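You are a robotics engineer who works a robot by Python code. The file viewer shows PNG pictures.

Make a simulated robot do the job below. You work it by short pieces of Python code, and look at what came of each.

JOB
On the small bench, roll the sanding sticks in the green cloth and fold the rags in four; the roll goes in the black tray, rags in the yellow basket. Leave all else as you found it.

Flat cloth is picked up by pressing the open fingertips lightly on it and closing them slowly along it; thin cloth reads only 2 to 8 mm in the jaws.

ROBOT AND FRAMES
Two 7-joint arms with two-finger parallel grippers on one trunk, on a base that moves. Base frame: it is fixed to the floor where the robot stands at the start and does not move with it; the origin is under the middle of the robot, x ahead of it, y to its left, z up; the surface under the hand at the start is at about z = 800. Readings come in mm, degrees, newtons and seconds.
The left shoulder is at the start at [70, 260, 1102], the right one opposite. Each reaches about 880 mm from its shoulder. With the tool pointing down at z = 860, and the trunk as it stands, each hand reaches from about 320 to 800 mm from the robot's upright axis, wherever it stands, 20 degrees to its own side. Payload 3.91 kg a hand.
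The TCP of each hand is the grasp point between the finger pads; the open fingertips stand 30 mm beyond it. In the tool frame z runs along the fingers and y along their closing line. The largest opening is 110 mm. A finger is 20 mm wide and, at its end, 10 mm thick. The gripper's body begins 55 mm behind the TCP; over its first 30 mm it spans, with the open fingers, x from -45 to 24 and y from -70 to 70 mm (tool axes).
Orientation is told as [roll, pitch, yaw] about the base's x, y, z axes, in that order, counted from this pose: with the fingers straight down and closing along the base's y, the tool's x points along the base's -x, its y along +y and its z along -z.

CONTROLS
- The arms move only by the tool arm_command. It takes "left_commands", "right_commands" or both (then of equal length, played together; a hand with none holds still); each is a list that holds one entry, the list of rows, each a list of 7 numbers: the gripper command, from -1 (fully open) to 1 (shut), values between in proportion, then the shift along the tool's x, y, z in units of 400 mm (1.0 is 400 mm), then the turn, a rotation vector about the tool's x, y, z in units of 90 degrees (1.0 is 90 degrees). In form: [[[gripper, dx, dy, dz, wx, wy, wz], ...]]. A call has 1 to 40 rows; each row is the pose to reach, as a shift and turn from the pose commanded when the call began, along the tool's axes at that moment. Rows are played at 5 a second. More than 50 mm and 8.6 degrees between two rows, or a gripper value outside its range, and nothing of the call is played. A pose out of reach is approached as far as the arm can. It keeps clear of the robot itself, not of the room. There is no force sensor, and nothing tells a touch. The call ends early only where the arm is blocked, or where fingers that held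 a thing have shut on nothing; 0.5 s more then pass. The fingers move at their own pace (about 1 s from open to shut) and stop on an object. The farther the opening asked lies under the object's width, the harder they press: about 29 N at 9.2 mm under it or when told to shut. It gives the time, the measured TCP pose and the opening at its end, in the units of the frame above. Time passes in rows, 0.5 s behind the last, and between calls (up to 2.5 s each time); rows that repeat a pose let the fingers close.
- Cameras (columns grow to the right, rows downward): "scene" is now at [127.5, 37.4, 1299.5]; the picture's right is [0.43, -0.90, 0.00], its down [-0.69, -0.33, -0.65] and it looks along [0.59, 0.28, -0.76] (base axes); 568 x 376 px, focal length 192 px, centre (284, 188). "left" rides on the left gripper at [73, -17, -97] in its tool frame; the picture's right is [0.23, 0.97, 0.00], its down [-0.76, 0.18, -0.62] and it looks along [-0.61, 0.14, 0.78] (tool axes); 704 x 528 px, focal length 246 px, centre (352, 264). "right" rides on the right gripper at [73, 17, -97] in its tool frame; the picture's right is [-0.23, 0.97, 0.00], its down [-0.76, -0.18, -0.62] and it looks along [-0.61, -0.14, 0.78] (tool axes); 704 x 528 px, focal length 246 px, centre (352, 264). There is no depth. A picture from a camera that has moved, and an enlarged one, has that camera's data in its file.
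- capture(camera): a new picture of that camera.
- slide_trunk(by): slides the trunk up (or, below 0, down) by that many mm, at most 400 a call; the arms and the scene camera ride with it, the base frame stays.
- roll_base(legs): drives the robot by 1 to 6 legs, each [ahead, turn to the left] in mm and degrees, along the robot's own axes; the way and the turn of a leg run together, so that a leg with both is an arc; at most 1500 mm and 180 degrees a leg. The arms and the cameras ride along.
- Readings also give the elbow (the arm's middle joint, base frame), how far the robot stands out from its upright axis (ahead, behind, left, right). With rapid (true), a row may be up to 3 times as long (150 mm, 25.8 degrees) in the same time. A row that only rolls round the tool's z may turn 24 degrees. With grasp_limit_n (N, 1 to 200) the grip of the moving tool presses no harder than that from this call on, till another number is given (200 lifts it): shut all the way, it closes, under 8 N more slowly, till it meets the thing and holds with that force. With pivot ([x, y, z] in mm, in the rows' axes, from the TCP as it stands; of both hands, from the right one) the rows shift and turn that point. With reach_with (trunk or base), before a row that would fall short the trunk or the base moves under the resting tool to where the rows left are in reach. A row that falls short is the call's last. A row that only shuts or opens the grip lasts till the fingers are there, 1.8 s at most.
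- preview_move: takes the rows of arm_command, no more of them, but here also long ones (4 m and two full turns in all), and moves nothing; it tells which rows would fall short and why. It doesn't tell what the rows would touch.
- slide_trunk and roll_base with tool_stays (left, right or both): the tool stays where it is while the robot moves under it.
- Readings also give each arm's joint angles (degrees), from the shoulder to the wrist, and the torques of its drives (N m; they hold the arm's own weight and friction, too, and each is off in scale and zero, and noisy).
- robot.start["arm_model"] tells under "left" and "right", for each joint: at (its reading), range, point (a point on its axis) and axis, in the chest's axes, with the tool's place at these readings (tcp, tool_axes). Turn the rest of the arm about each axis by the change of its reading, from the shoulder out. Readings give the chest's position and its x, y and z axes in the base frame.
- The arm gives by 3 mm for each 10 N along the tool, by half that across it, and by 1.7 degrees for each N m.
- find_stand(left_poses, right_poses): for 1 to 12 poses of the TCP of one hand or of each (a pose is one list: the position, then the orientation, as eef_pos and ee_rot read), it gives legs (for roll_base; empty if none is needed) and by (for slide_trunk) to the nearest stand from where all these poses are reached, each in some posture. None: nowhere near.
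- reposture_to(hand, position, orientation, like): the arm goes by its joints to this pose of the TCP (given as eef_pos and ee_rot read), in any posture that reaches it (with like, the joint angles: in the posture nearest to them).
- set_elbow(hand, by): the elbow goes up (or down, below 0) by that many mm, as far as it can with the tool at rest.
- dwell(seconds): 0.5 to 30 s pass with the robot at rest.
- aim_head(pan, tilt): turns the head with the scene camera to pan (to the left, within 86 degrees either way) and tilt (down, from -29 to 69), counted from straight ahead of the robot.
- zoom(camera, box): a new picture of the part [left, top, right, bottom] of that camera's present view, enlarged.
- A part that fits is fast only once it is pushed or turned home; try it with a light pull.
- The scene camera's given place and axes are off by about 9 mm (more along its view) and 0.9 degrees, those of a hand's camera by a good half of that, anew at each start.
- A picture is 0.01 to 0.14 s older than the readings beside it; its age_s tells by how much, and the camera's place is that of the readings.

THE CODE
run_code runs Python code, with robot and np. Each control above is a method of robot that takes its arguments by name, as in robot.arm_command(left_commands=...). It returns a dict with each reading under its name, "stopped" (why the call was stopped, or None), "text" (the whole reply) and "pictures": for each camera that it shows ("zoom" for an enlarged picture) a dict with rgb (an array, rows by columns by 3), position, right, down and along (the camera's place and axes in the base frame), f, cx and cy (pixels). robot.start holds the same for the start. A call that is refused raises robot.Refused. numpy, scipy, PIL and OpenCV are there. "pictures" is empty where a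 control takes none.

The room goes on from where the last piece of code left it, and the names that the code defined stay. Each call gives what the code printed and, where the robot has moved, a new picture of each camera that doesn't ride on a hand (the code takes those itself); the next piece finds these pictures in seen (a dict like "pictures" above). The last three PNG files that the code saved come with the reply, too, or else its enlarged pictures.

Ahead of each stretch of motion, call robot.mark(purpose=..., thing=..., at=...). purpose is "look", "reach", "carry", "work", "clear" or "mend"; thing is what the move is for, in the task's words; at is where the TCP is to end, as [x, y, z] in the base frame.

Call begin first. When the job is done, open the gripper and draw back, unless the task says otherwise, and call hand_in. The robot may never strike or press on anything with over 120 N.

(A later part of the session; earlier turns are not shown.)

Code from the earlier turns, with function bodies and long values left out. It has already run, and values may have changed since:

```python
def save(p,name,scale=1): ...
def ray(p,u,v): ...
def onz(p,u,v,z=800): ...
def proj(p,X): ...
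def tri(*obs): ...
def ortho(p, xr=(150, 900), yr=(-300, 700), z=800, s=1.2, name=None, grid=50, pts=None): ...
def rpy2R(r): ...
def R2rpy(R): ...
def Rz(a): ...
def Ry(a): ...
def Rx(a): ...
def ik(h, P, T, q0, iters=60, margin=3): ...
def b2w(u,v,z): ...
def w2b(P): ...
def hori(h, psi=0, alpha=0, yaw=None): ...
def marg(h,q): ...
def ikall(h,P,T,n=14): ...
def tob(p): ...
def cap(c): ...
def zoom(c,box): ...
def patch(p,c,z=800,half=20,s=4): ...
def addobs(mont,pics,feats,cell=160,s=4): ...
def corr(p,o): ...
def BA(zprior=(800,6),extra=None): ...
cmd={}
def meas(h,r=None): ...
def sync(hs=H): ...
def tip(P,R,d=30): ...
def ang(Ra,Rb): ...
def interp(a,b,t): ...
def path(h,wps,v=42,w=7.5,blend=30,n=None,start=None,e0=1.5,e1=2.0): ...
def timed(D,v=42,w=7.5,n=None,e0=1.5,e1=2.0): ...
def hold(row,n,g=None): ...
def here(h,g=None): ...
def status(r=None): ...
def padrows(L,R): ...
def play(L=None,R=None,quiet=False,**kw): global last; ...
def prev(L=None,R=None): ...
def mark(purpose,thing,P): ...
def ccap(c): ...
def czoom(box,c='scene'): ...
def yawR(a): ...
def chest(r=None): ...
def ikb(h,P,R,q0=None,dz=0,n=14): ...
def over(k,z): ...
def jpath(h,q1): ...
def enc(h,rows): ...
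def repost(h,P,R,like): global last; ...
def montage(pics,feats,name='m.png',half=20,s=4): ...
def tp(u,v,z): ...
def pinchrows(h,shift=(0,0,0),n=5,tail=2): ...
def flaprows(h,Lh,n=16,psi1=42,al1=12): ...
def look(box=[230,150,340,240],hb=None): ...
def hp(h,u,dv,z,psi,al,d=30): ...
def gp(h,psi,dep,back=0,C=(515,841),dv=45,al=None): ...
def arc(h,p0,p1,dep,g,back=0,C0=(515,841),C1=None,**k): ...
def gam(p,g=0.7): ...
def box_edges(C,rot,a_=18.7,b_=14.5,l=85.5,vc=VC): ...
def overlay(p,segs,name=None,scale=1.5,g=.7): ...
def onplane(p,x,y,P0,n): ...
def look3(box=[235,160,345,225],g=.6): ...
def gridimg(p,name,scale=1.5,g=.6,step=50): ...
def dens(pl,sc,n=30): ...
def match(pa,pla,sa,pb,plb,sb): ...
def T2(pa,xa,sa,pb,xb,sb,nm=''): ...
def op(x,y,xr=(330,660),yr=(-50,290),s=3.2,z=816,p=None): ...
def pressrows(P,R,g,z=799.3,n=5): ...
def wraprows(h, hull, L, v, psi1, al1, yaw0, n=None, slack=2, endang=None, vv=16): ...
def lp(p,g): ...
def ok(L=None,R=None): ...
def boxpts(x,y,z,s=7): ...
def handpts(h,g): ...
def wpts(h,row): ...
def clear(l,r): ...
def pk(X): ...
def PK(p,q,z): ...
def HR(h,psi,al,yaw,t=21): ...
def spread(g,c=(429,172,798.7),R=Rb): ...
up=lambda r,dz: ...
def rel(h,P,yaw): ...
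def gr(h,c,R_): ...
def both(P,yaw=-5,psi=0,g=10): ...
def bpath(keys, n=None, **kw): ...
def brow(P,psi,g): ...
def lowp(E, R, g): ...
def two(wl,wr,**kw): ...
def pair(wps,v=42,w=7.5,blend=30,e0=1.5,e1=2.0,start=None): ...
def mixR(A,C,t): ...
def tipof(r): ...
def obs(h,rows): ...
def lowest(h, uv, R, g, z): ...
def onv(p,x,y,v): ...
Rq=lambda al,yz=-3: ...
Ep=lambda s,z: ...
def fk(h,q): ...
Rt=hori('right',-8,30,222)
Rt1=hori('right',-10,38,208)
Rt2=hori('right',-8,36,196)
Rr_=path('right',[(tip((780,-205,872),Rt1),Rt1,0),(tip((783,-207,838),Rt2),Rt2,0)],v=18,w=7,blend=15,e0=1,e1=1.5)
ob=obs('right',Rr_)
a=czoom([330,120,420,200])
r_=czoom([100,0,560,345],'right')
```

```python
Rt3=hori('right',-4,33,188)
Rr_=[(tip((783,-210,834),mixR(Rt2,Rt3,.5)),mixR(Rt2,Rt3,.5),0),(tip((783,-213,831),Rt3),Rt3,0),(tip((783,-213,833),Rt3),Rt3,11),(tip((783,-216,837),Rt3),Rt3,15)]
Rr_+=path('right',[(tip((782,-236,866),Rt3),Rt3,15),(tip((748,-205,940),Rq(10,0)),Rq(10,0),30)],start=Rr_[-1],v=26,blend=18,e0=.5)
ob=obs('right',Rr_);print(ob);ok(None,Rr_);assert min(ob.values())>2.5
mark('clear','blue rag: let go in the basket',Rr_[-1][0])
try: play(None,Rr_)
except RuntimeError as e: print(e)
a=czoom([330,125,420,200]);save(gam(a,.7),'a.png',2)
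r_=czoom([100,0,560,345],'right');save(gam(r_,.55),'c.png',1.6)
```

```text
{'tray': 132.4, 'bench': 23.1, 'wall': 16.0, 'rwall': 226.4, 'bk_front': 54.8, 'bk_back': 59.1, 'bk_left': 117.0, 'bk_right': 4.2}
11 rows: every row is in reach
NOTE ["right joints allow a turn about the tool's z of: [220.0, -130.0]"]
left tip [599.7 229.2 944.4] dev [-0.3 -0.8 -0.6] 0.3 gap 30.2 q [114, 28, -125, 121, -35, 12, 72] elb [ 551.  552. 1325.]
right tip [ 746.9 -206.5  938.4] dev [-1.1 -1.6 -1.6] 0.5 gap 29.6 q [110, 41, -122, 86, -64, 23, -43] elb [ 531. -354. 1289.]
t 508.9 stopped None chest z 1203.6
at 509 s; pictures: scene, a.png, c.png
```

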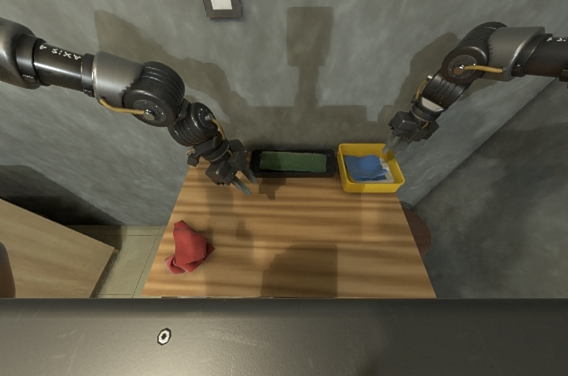

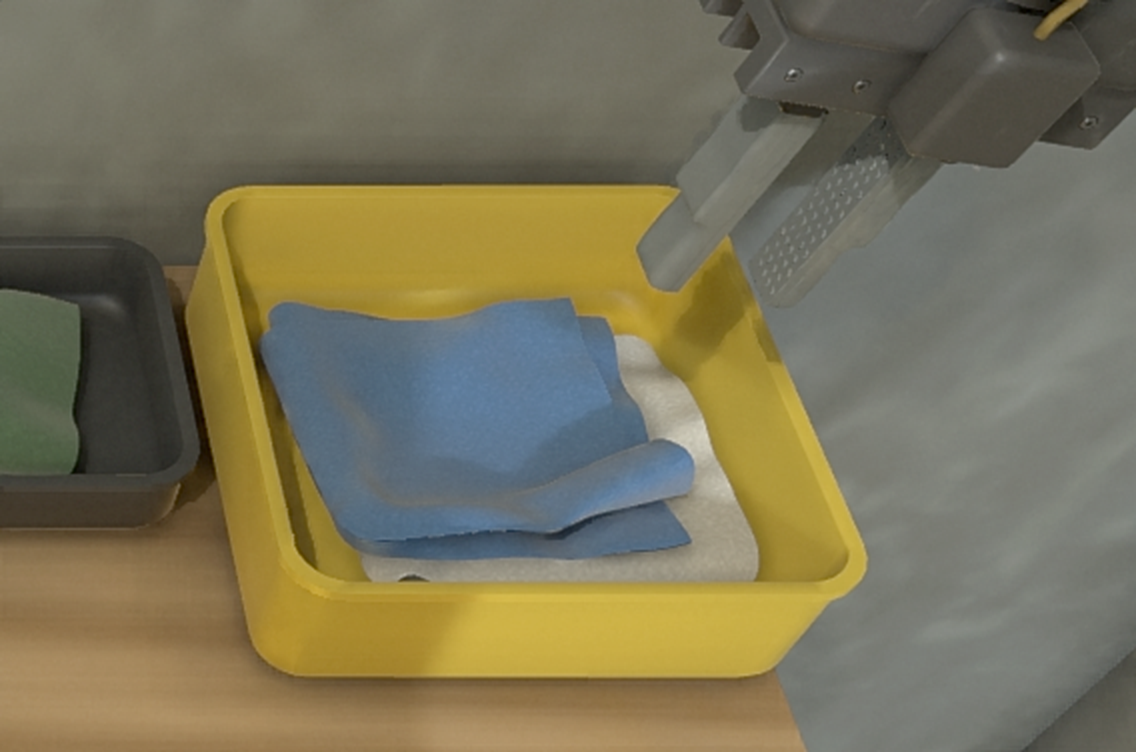

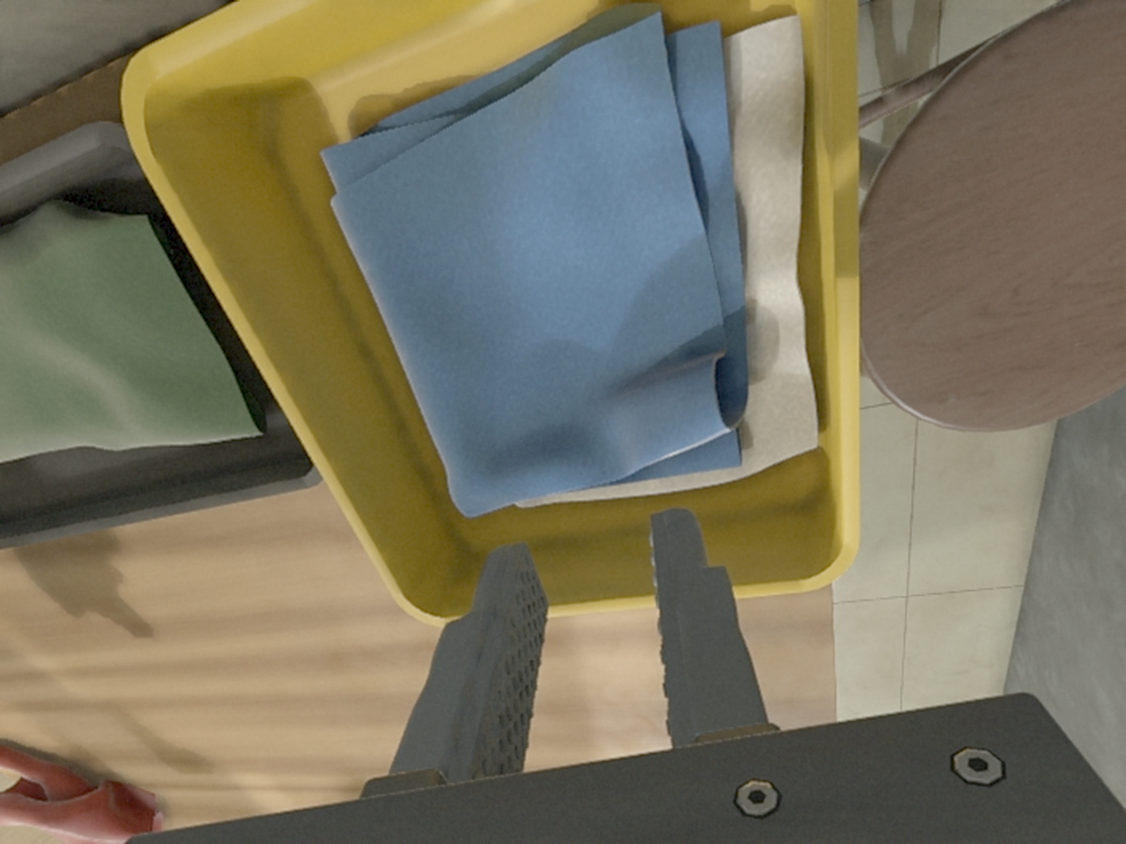

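```python
print('blue',T2(a,(570,299),2,r_,(660,12),1.6),T2(a,(605,319),2,r_,(720,22),1.6),T2(a,(690,545),2,r_,(741,465),1.6),T2(a,(262,345),2,r_,(333,200),1.6),T2(a,(680,445),2,r_,(725,428),1.6))
RlA=Rz(5)@hori('left',0,55,180)
RrA=hori('right',0,45,95)
Lr,Rr_=two([(tip((540,440,950),mixR(cmd['left'][1],RlA,.6)),mixR(cmd['left'][1],RlA,.6),30),(tip((440,515,885),RlA),RlA,30)],
           [(tip((660,-70,965),mixR(cmd['right'][1],RrA,.45)),mixR(cmd['right'][1],RrA,.45),30),(tip((560,150,935),RrA),RrA,30)],blend=60,v=44,w=7.5)
print(obs('left',Lr),obs('right',Rr_),min(clear(l,r) for l,r in zip(Lr,Rr_)));ok(Lr,Rr_)
mark('reach','red rag: a corner',Lr[-1][0])
play(Lr,Rr_)
a=czoom([155,210,225,282]);save(gam(a,.7),'a.png',2)
l_=ccap('left');save(gam(l_,.55),'b.png',1.5)
r_=ccap('right');save(gam(r_,.55),'c.png',1.5)
```

```text
[ 851.  -229.1  823.9] 0.3
 [ 845.6 -244.5  817.8] 0.0
 [ 719.4 -236.6  831.7] 0.1
 [ 835.7 -103.7  813.8] 1.6
 [ 745.5 -232.5  855.9] 2.2
blue [ 851.03969817 -229.12242986  823.91863784] [ 845.63164389 -244.50038521  817.81390344] [ 719.4309318  -236.57047842  831.67489751] [ 835.68107567 -103.66364623  813.79607846] [ 745.46265131 -232.47137612  855.92344902]
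{'tray': 161.1, 'bench': 64.2, 'wall': 211.4, 'rwall': 897.9, 'bk_front': 313.8, 'bk_back': 399.5, 'bk_left': 313.8, 'bk_right': 502.5} {'tray': 135.7, 'bench': 126.1, 'wall': 53.3, 'rwall': 365.4, 'bk_front': 85.4, 'bk_back': 141.9, 'bk_left': 92.8, 'bk_right': 89.4} 357.61895991820575
14 rows: every row is in reach
NOTE ["left joints allow a turn about the tool's z of: [100.0, -230.0]", "right joints allow a turn about the tool's z of: [90.0, -250.0]"]
left tip [439.7 515.3 883.8] dev [-0.3  0.4 -1.2] 0.2 gap 30.2 q [97, 98, -125, 118, -44, 38, -65] elb [ 196.  768. 1183.]
right tip [559.4 150.4 935.2] dev [-0.5  0.3  0.1] 0.5 gap 29.6 q [83, 31, -95, 128, -40, -12, 83] elb [ 577. -294. 1162.]
t 512.2 stopped None chest z 1204.1
at 512 s; pictures: scene, a.png, b.png, c.png
```

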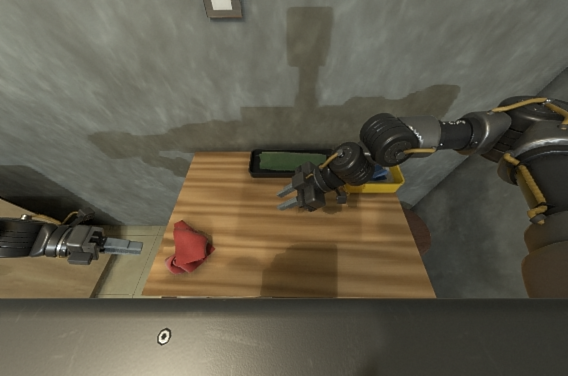

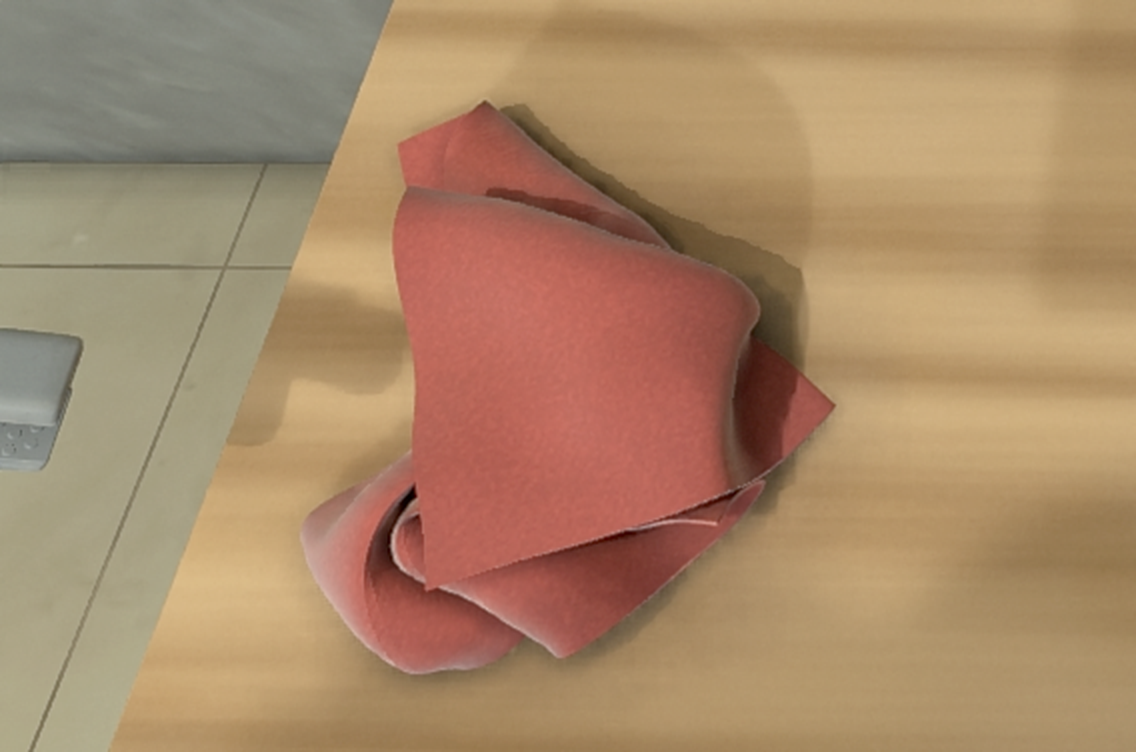

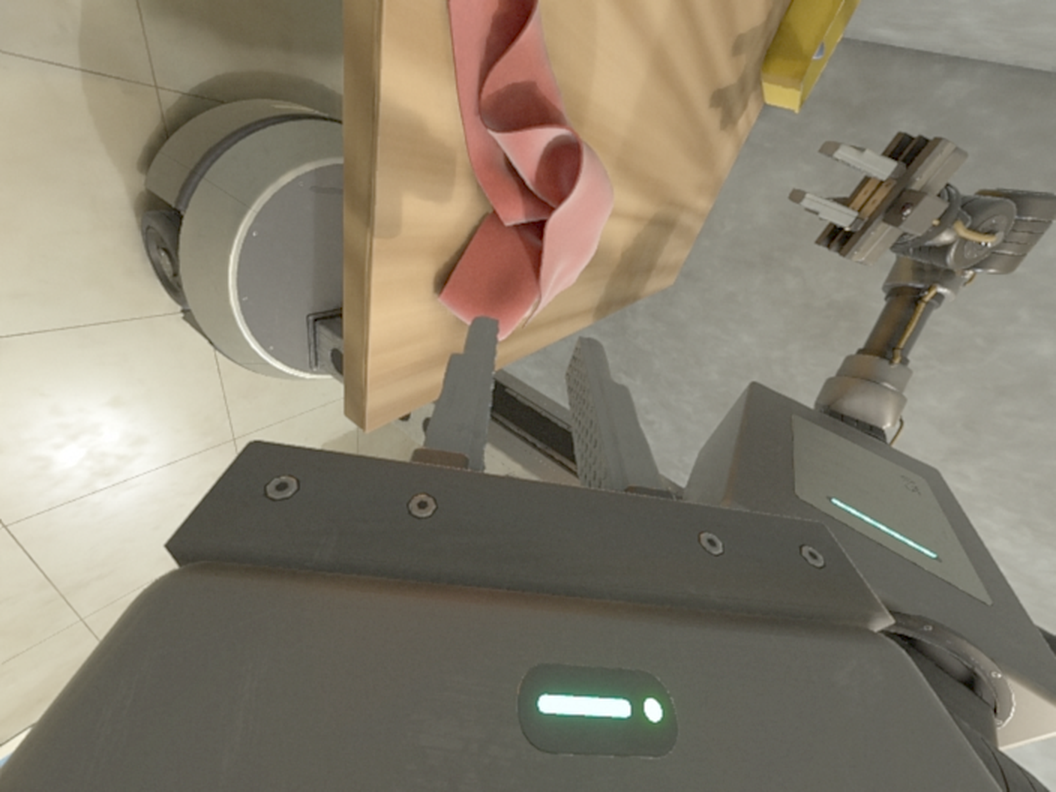

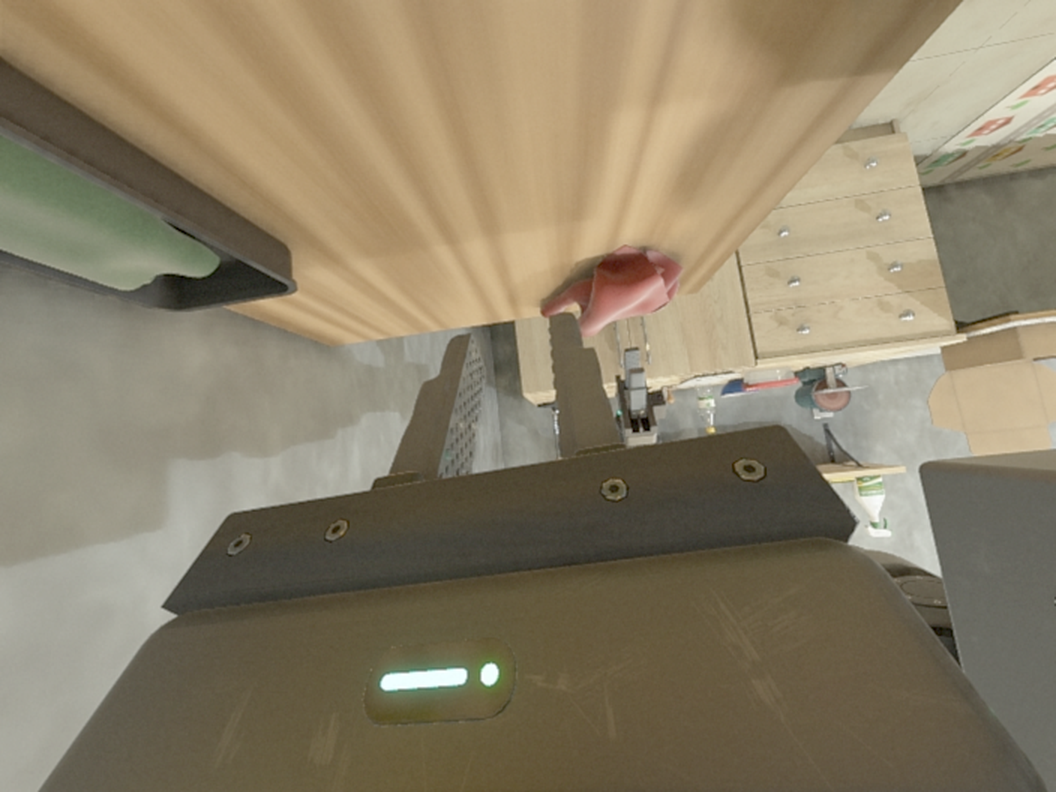

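```python
zl=czoom([280,110,420,240],'left');save(gam(zl,.5),'b.png',1.8)
zr=czoom([355,155,465,230],'right');save(gam(zr,.5),'c.png',1.7)
zs=czoom([168,245,205,278]);save(gam(zs,.6),'a.png',1.9)
T2(a,(426,588),2,l_,(525,326),1.5,'P')
```

```text
P [407.4 435.  836.5] 0.1
at 512 s; pictures: b.png, c.png, a.png
```

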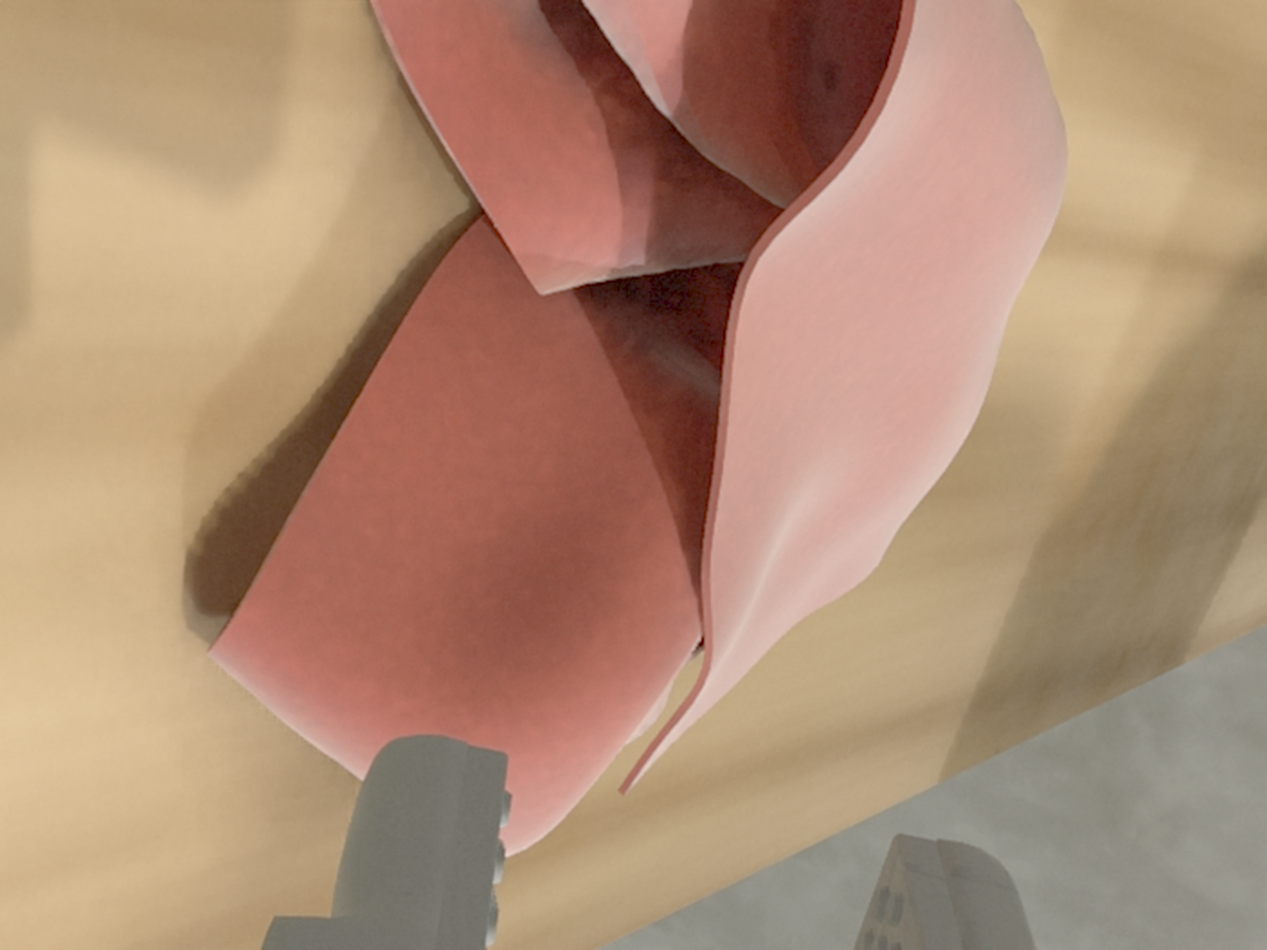

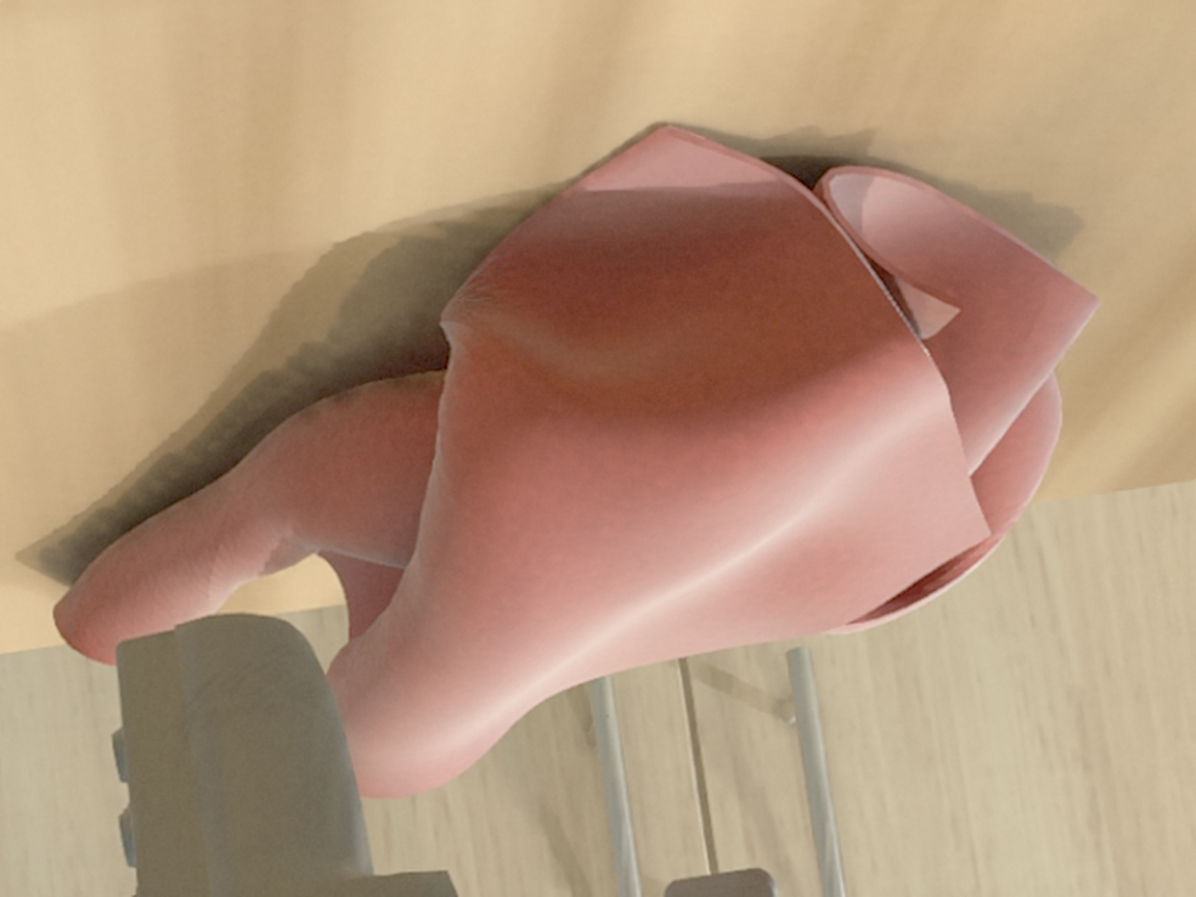

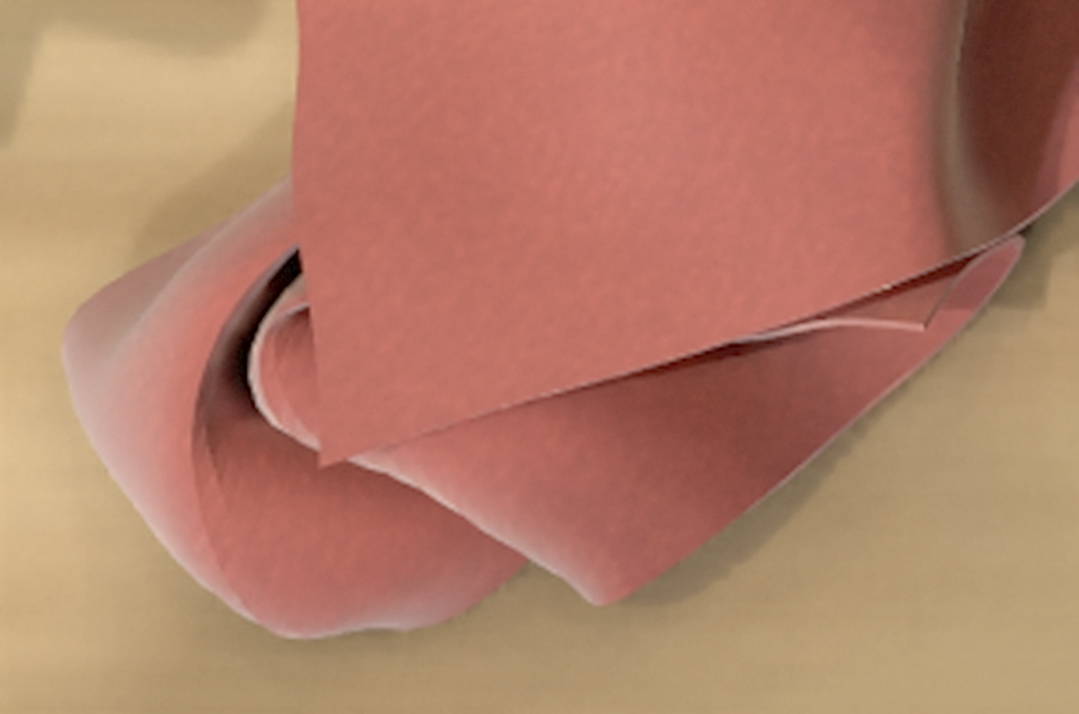

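```python
T2(zs,(321,467),1.9,zr,(990,532),1.7,'P');T2(zl,(622,793),1.8,zr,(990,532),1.7,'P')
print('left edge');match(zs,[(316,380),(308,300),(298,220),(294,120),(298,20)],1.9,zl,[(622,793),(700,685),(707,600),(715,470),(735,300),(750,255),(850,150),(900,50)],1.8)
print('right edge');match(zs,[(400,438),(500,410),(640,372),(800,318),(950,262)],1.9,zr,[(990,532),(970,470),(945,385),(900,310),(820,200),(750,155),(668,124)],1.7)
print('inner fold');match(zs,[(380,468),(470,522),(560,578),(600,603)],1.9,zr,[(970,475),(1020,420),(1060,360),(1100,300)],1.7)
print('rim (left cam)');match(zl,[(700,635),(660,700),(620,752),(560,825),(510,855)],1.8,zs,[(298,245),(240,310),(205,380),(195,440),(205,530),(240,600),(290,635)],1.9)
print('rim (right cam)');match(zr,[(1058,430),(1030,495),(990,545),(920,598),(850,630)],1.7,zs,[(298,245),(240,310),(205,380),(195,440),(205,530),(240,600),(290,635),(420,625)],1.9)
T2(zs,(925,328),1.9,zr,(960,310),1.7,'S')
```

```text
P [407.1 436.2 833.3] 0.5
P [406.2 435.  834.3] 1.2
left edge
(np.float64(316.0), np.float64(380.0)) [416.6 437.2 839.8] 0.1 (664, 735)
(np.float64(308.0), np.float64(300.0)) [425.5 439.4 843.7] 0.2 (697, 689)
(np.float64(298.0), np.float64(220.0)) [435.5 443.9 844.1] 0.1 (705, 620)
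(np.float64(294.0), np.float64(120.0)) [448.6 449.  843.7] 0.0 (712, 518)
(np.float64(298.0), np.float64(20.0)) [461.9 453.3 843.1] 0.2 (723, 402)
right edge
(np.float64(400.0), np.float64(438.0)) [431.4 476.6 740.5] 0.0 (712, 141)
(np.float64(500.00000000000006), np.float64(410.0)) [433.  456.8 752.1] 0.0 (731, 148)
(np.float64(640.0), np.float64(372.0)) [420.1 399.4 831.7] 0.0 (963, 447)
(np.float64(800.0), np.float64(318.0)) [438.1 400.  787.4] 0.0 (797, 185)
(np.float64(950.0), np.float64(262.0)) [442.4 374.7 801.5] 0.0 (815, 197)
inner fold
(np.float64(380.0), np.float64(468.0)) [409.3 433.6 824.2] 0.3 (970, 475)
(np.float64(470.0), np.float64(522.0)) [403.8 421.8 820.3] 0.1 (1021, 418)
(np.float64(560.0), np.float64(578.0)) [398.3 411.1 813.5] 0.1 (1072, 342)
(np.float64(600.0), np.float64(603.0)) [395.9 406.3 810.6] 0.0 (1095, 308)
rim (left cam)
(np.float64(700.0), np.float64(635.0)) [432.8 443.  843.5] 0.6 (298, 245)
(np.float64(660.0), np.float64(700.0)) [425.  447.7 843.2] 0.1 (244, 306)
(np.float64(620.0), np.float64(752.0)) [417.6 450.4 841.3] 0.0 (211, 368)
(np.float64(560.0), np.float64(825.0)) [404.2 450.  835.5] 0.1 (200, 488)
(np.float64(510.0), np.float64(855.0)) [394.5 446.5 827.3] 0.0 (232, 584)
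rim (right cam)
(np.float64(1058.0), np.float64(430.0)) [391.  444.1 814.9] 0.0 (287, 633)
(np.float64(1030.0), np.float64(495.0)) [395.5 448.8 823.6] 0.0 (231, 581)
(np.float64(990.0), np.float64(545.0)) [402.1 451.4 830.2] 0.1 (203, 515)
(np.float64(920.0000000000001), np.float64(598.0)) [414.4 452.5 837.3] 0.0 (201, 402)
(np.float64(850.0), np.float64(630.0)) [428.  446.1 843. ] 0.1 (265, 282)
S [428.  366.5 824.4] 0.0
at 512 s; pictures: none, as the robot has not moved
```

```python
zl2=czoom([280,0,430,170],'left');save(gam(zl2,.5),'b.png',1.7)
match(a,[(414,400),(411,350),(403,300),(395,250),(397,215),(408,187)],2,l_,[(541,260),(545,230),(552,213),(572,190),(581,160),(580,140),(565,129)],1.5)
for q in [(543,293),(740,262),(640,100),(700,150),(790,205)]:
    o,d=ray(zl,q[0]/1.8,q[1]/1.8);print(q,[(o+d*(z-o[2])/d[2]).round() for z in (805,820,835)])
```

```text
(np.float64(414.0), np.float64(400.0)) [455.3 451.5 842.8] 0.1 (541, 259)
(np.float64(411.0), np.float64(350.0)) [469.  456.7 843.3] 0.0 (544, 234)
(np.float64(403.0), np.float64(300.0)) [481.9 461.3 847.6] 0.1 (555, 210)
(np.float64(395.0), np.float64(250.0)) [493.6 464.1 855. ] 0.1 (573, 188)
(np.float64(397.0), np.float64(215.0)) [503.7 466.5 856. ] 0.1 (580, 163)
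(np.float64(408.0), np.float64(187.0)) [512.3 467.7 853.6] 1.5 (580, 140)
(543, 293) [array([461., 436., 805.]), array([466., 458., 820.]), array([470., 480., 835.])]
(740, 262) [array([466., 389., 805.]), array([470., 416., 820.]), array([474., 444., 835.])]
(640, 100) [array([484., 425., 805.]), array([486., 448., 820.]), array([488., 472., 835.])]
(700, 150) [array([480., 408., 805.]), array([482., 433., 820.]), array([485., 458., 835.])]
(790, 205) [array([474., 379., 805.]), array([477., 408., 820.]), array([481., 436., 835.])]
at 512 s; pictures: b.png
```

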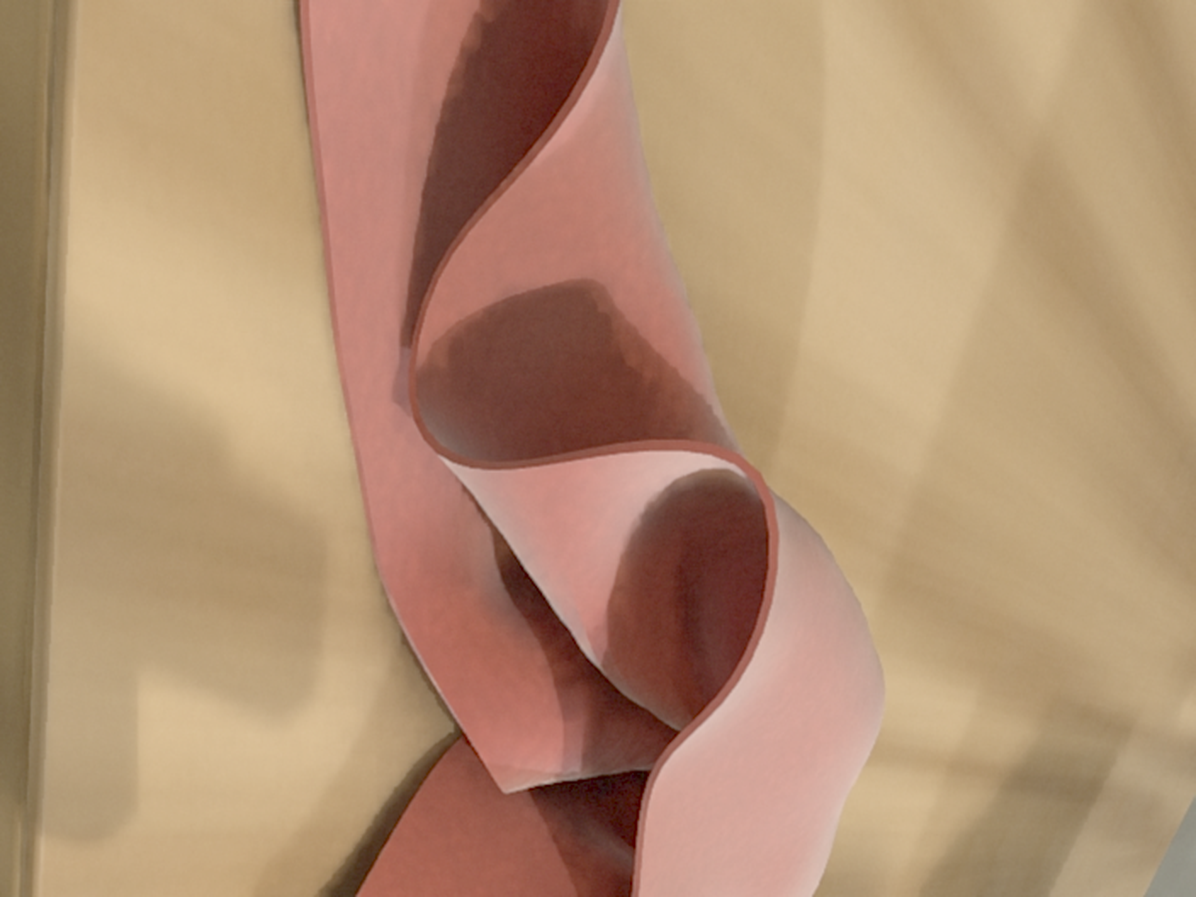

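```python
Rb=Rz(19)@hori('left',0,58,180)
fd=Rb[:2,2]/np.linalg.norm(Rb[:2,2]);A0=np.array([474.,458.5]);Ep=lambda s,z:np.r_[A0+fd*s,z]
Lr=path('left',[(lowp(Ep(-22,836),Rb,28),Rb,28),(lowp(Ep(16,833),Rb,28),Rb,28)],v=20,w=7.5,blend=[14,0])
Lr+=[(lowp(Ep(16,z),Rb,g),Rb,g) for z,g in [(835,19),(838,10),(840,3),(841,0),(841,0)]]
print(obs('left',Lr));ok(Lr)
mark('reach','red rag: raised edge',Lr[-1][0])
try: play(Lr)
except RuntimeError as e: print(e)
zl=czoom([250,140,470,305],'left');save(gam(zl,.5),'b.png',1.3)
```

```text
{'tray': 288.6, 'bench': 24.2, 'wall': 351.3, 'rwall': 1096.1, 'bk_front': 530.3, 'bk_back': 625.2, 'bk_left': 530.3, 'bk_right': 716.6}
12 rows: every row is in reach
NOTE ["left joints allow a turn about the tool's z of: [120.0, -220.0]"]
left tip [479.7 443.5 840. ] dev [ 0.6  0.2 -1. ] 0.2 gap 1.9 q [78, 88, -129, 123, -7, 20, -50] elb [ 258.  769. 1176.]
right tip [559.7 150.1 935.2] dev [-0.2 -0.1  0.1] 0.4 gap 29.6 q [83, 31, -95, 128, -40, -12, 83] elb [ 577. -295. 1161.]
t 515.3 stopped None chest z 1203.4
at 515 s; pictures: scene, b.png
```

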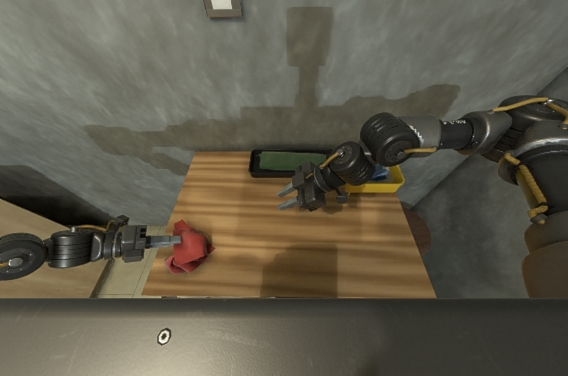

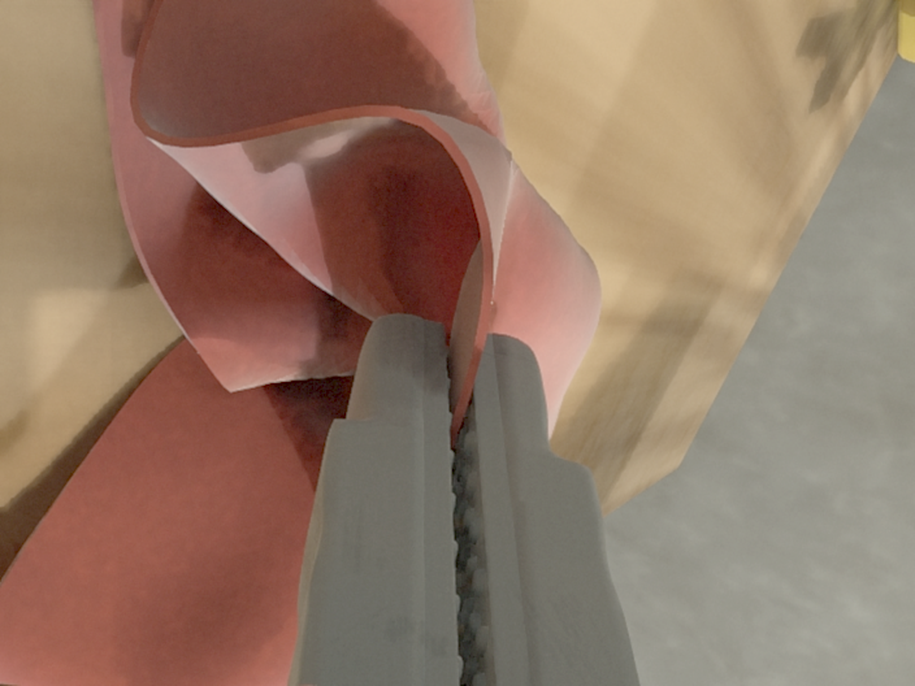

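```python
Rh=hori('left',-12,12,110)
RrH=Rz(-12)@hori('right',0,74,90)
Lr=path('left',[(tip((505,420,960),mixR(Rb,Rh,.35)),mixR(Rb,Rh,.35),0),(tip((580,350,1120),mixR(Rb,Rh,.8)),mixR(Rb,Rh,.8),0),(tip((630,235,1165),Rh),Rh,0)],v=40,w=7.5,blend=[40,60,0],e1=4)
Rr_=path('right',[(tip((585,60,985),RrH),RrH,30)],n=len(Lr),e1=4)
print(obs('left',Lr),obs('right',Rr_),min(clear(l,r) for l,r in zip(Lr,Rr_)));ok(Lr,Rr_)
mark('carry','red rag: lift so its corners hang free',Lr[-1][0])
try: play(Lr,Rr_)
except RuntimeError as e: print(e)
a=czoom([185,85,300,225]);save(gam(a,.7),'a.png',2.3)
l_=ccap('left');save(gam(l_,.6),'b.png',1.4)
r_=ccap('right');save(gam(r_,.55),'c.png',1.4)
```

```text
{'tray': 291.5, 'bench': 37.0, 'wall': 207.3, 'rwall': 843.6, 'bk_front': 427.8, 'bk_back': 488.3, 'bk_left': 427.8, 'bk_right': 580.4} {'tray': 183.4, 'bench': 124.3, 'wall': 255.0, 'rwall': 407.0, 'bk_front': 126.7, 'bk_back': 268.1, 'bk_left': 126.7, 'bk_right': 203.4} 237.85635194190752
17 rows: every row is in reach
NOTE ["left joints allow a turn about the tool's z of: [110.0, -230.0]", "right joints allow a turn about the tool's z of: [100.0, -230.0]"]
left tip [ 630.   234.6 1164.7] dev [-0.1 -0.4 -0.3] 0.2 gap 1.9 q [131, 26, -97, 116, -70, 26, -64] elb [ 497.  530. 1435.]
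right tip [585.4  59.  984.2] dev [ 0.4 -1.  -0.9] 0.4 gap 29.6 q [62, 59, -87, 132, -10, -1, 65] elb [ 440. -436. 1102.]
t 519.1 stopped None chest z 1203.4
at 521 s; pictures: scene, a.png, b.png, c.png
```

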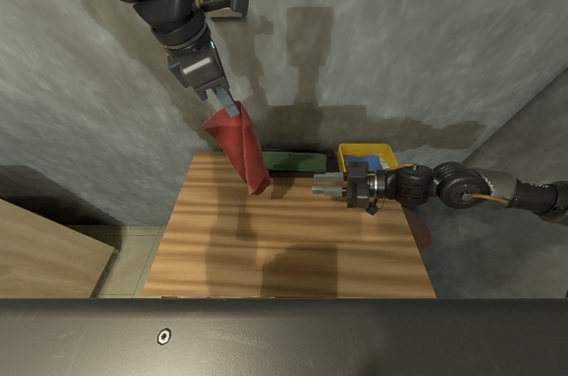

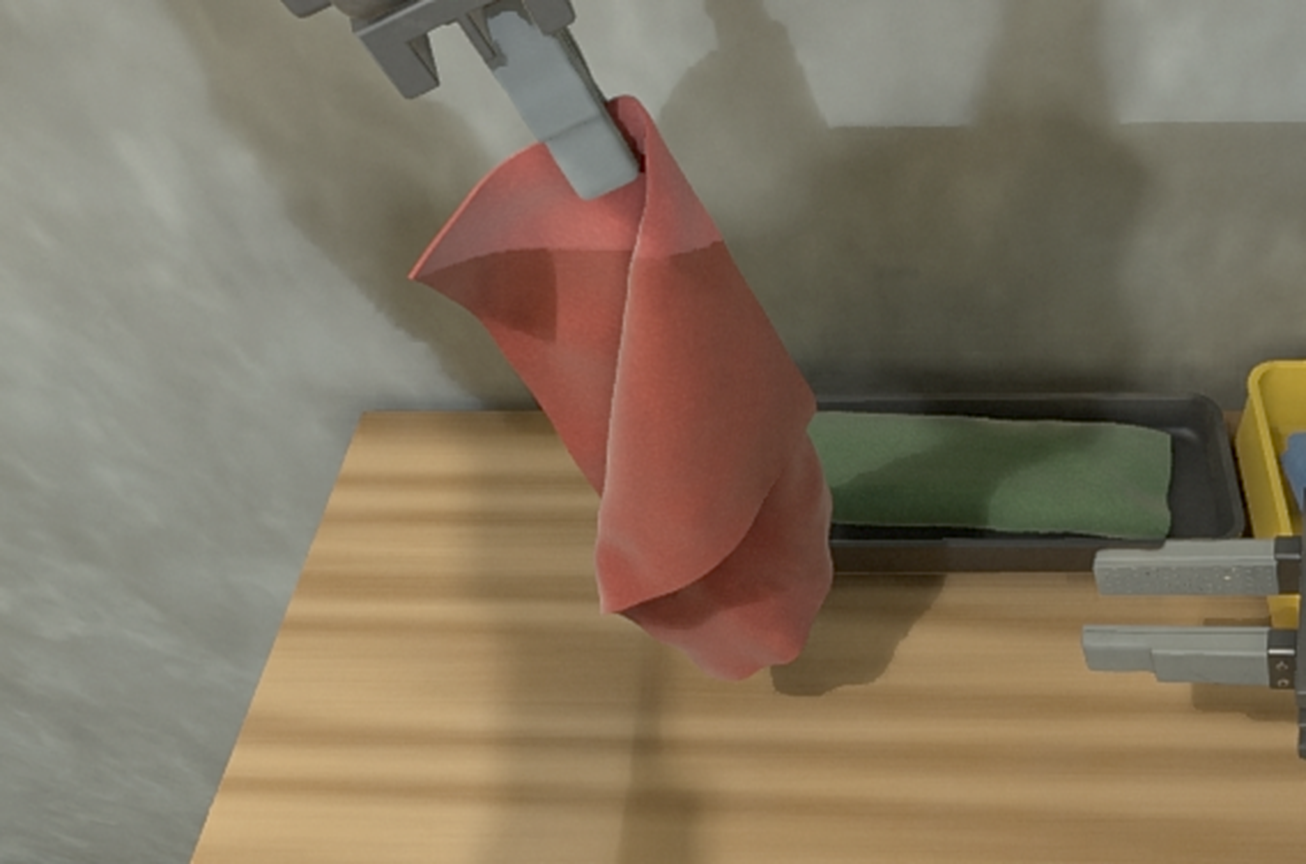

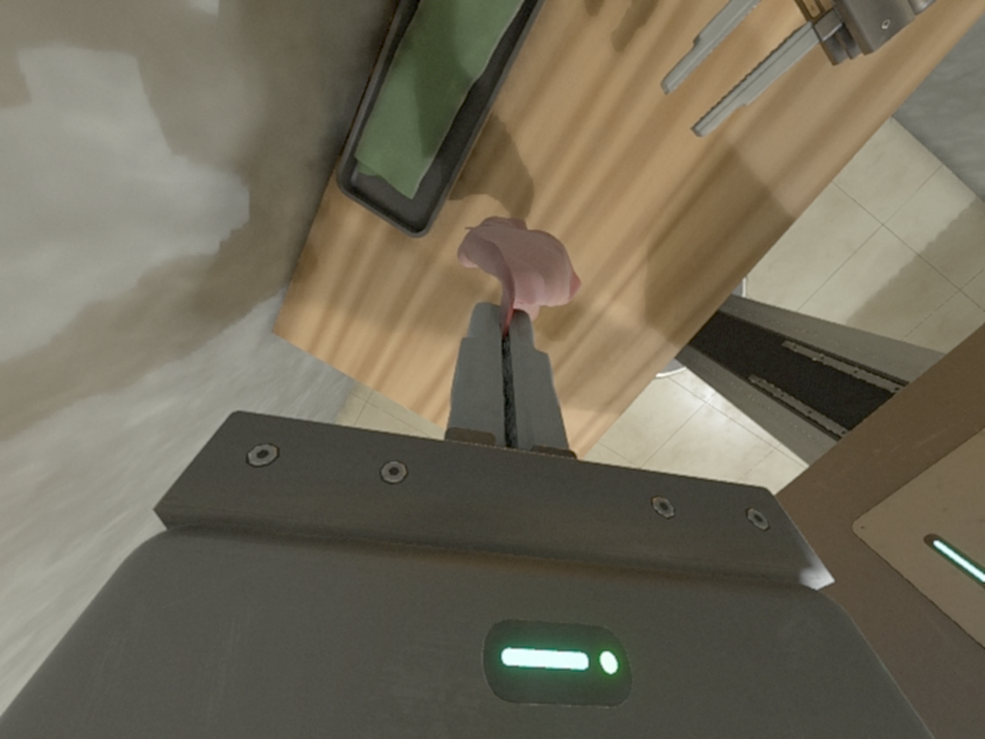

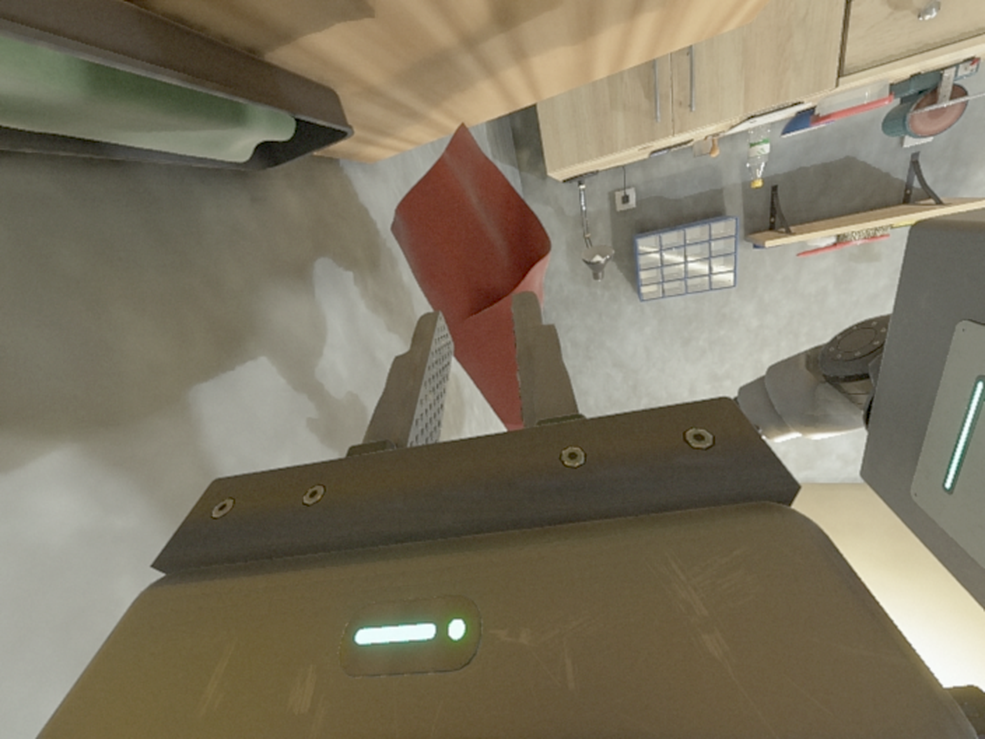

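```python
a=czoom([195,95,285,205]);save(gam(a,.6),'a.png',2.3)
zl=czoom([310,135,430,245],'left');save(gam(zl,.6),'b.png',1.5)
zr=czoom([260,75,420,310],'right');save(gam(zr,.45),'c.png',1.7)
```

```text
at 524 s; pictures: a.png, b.png, c.png
```

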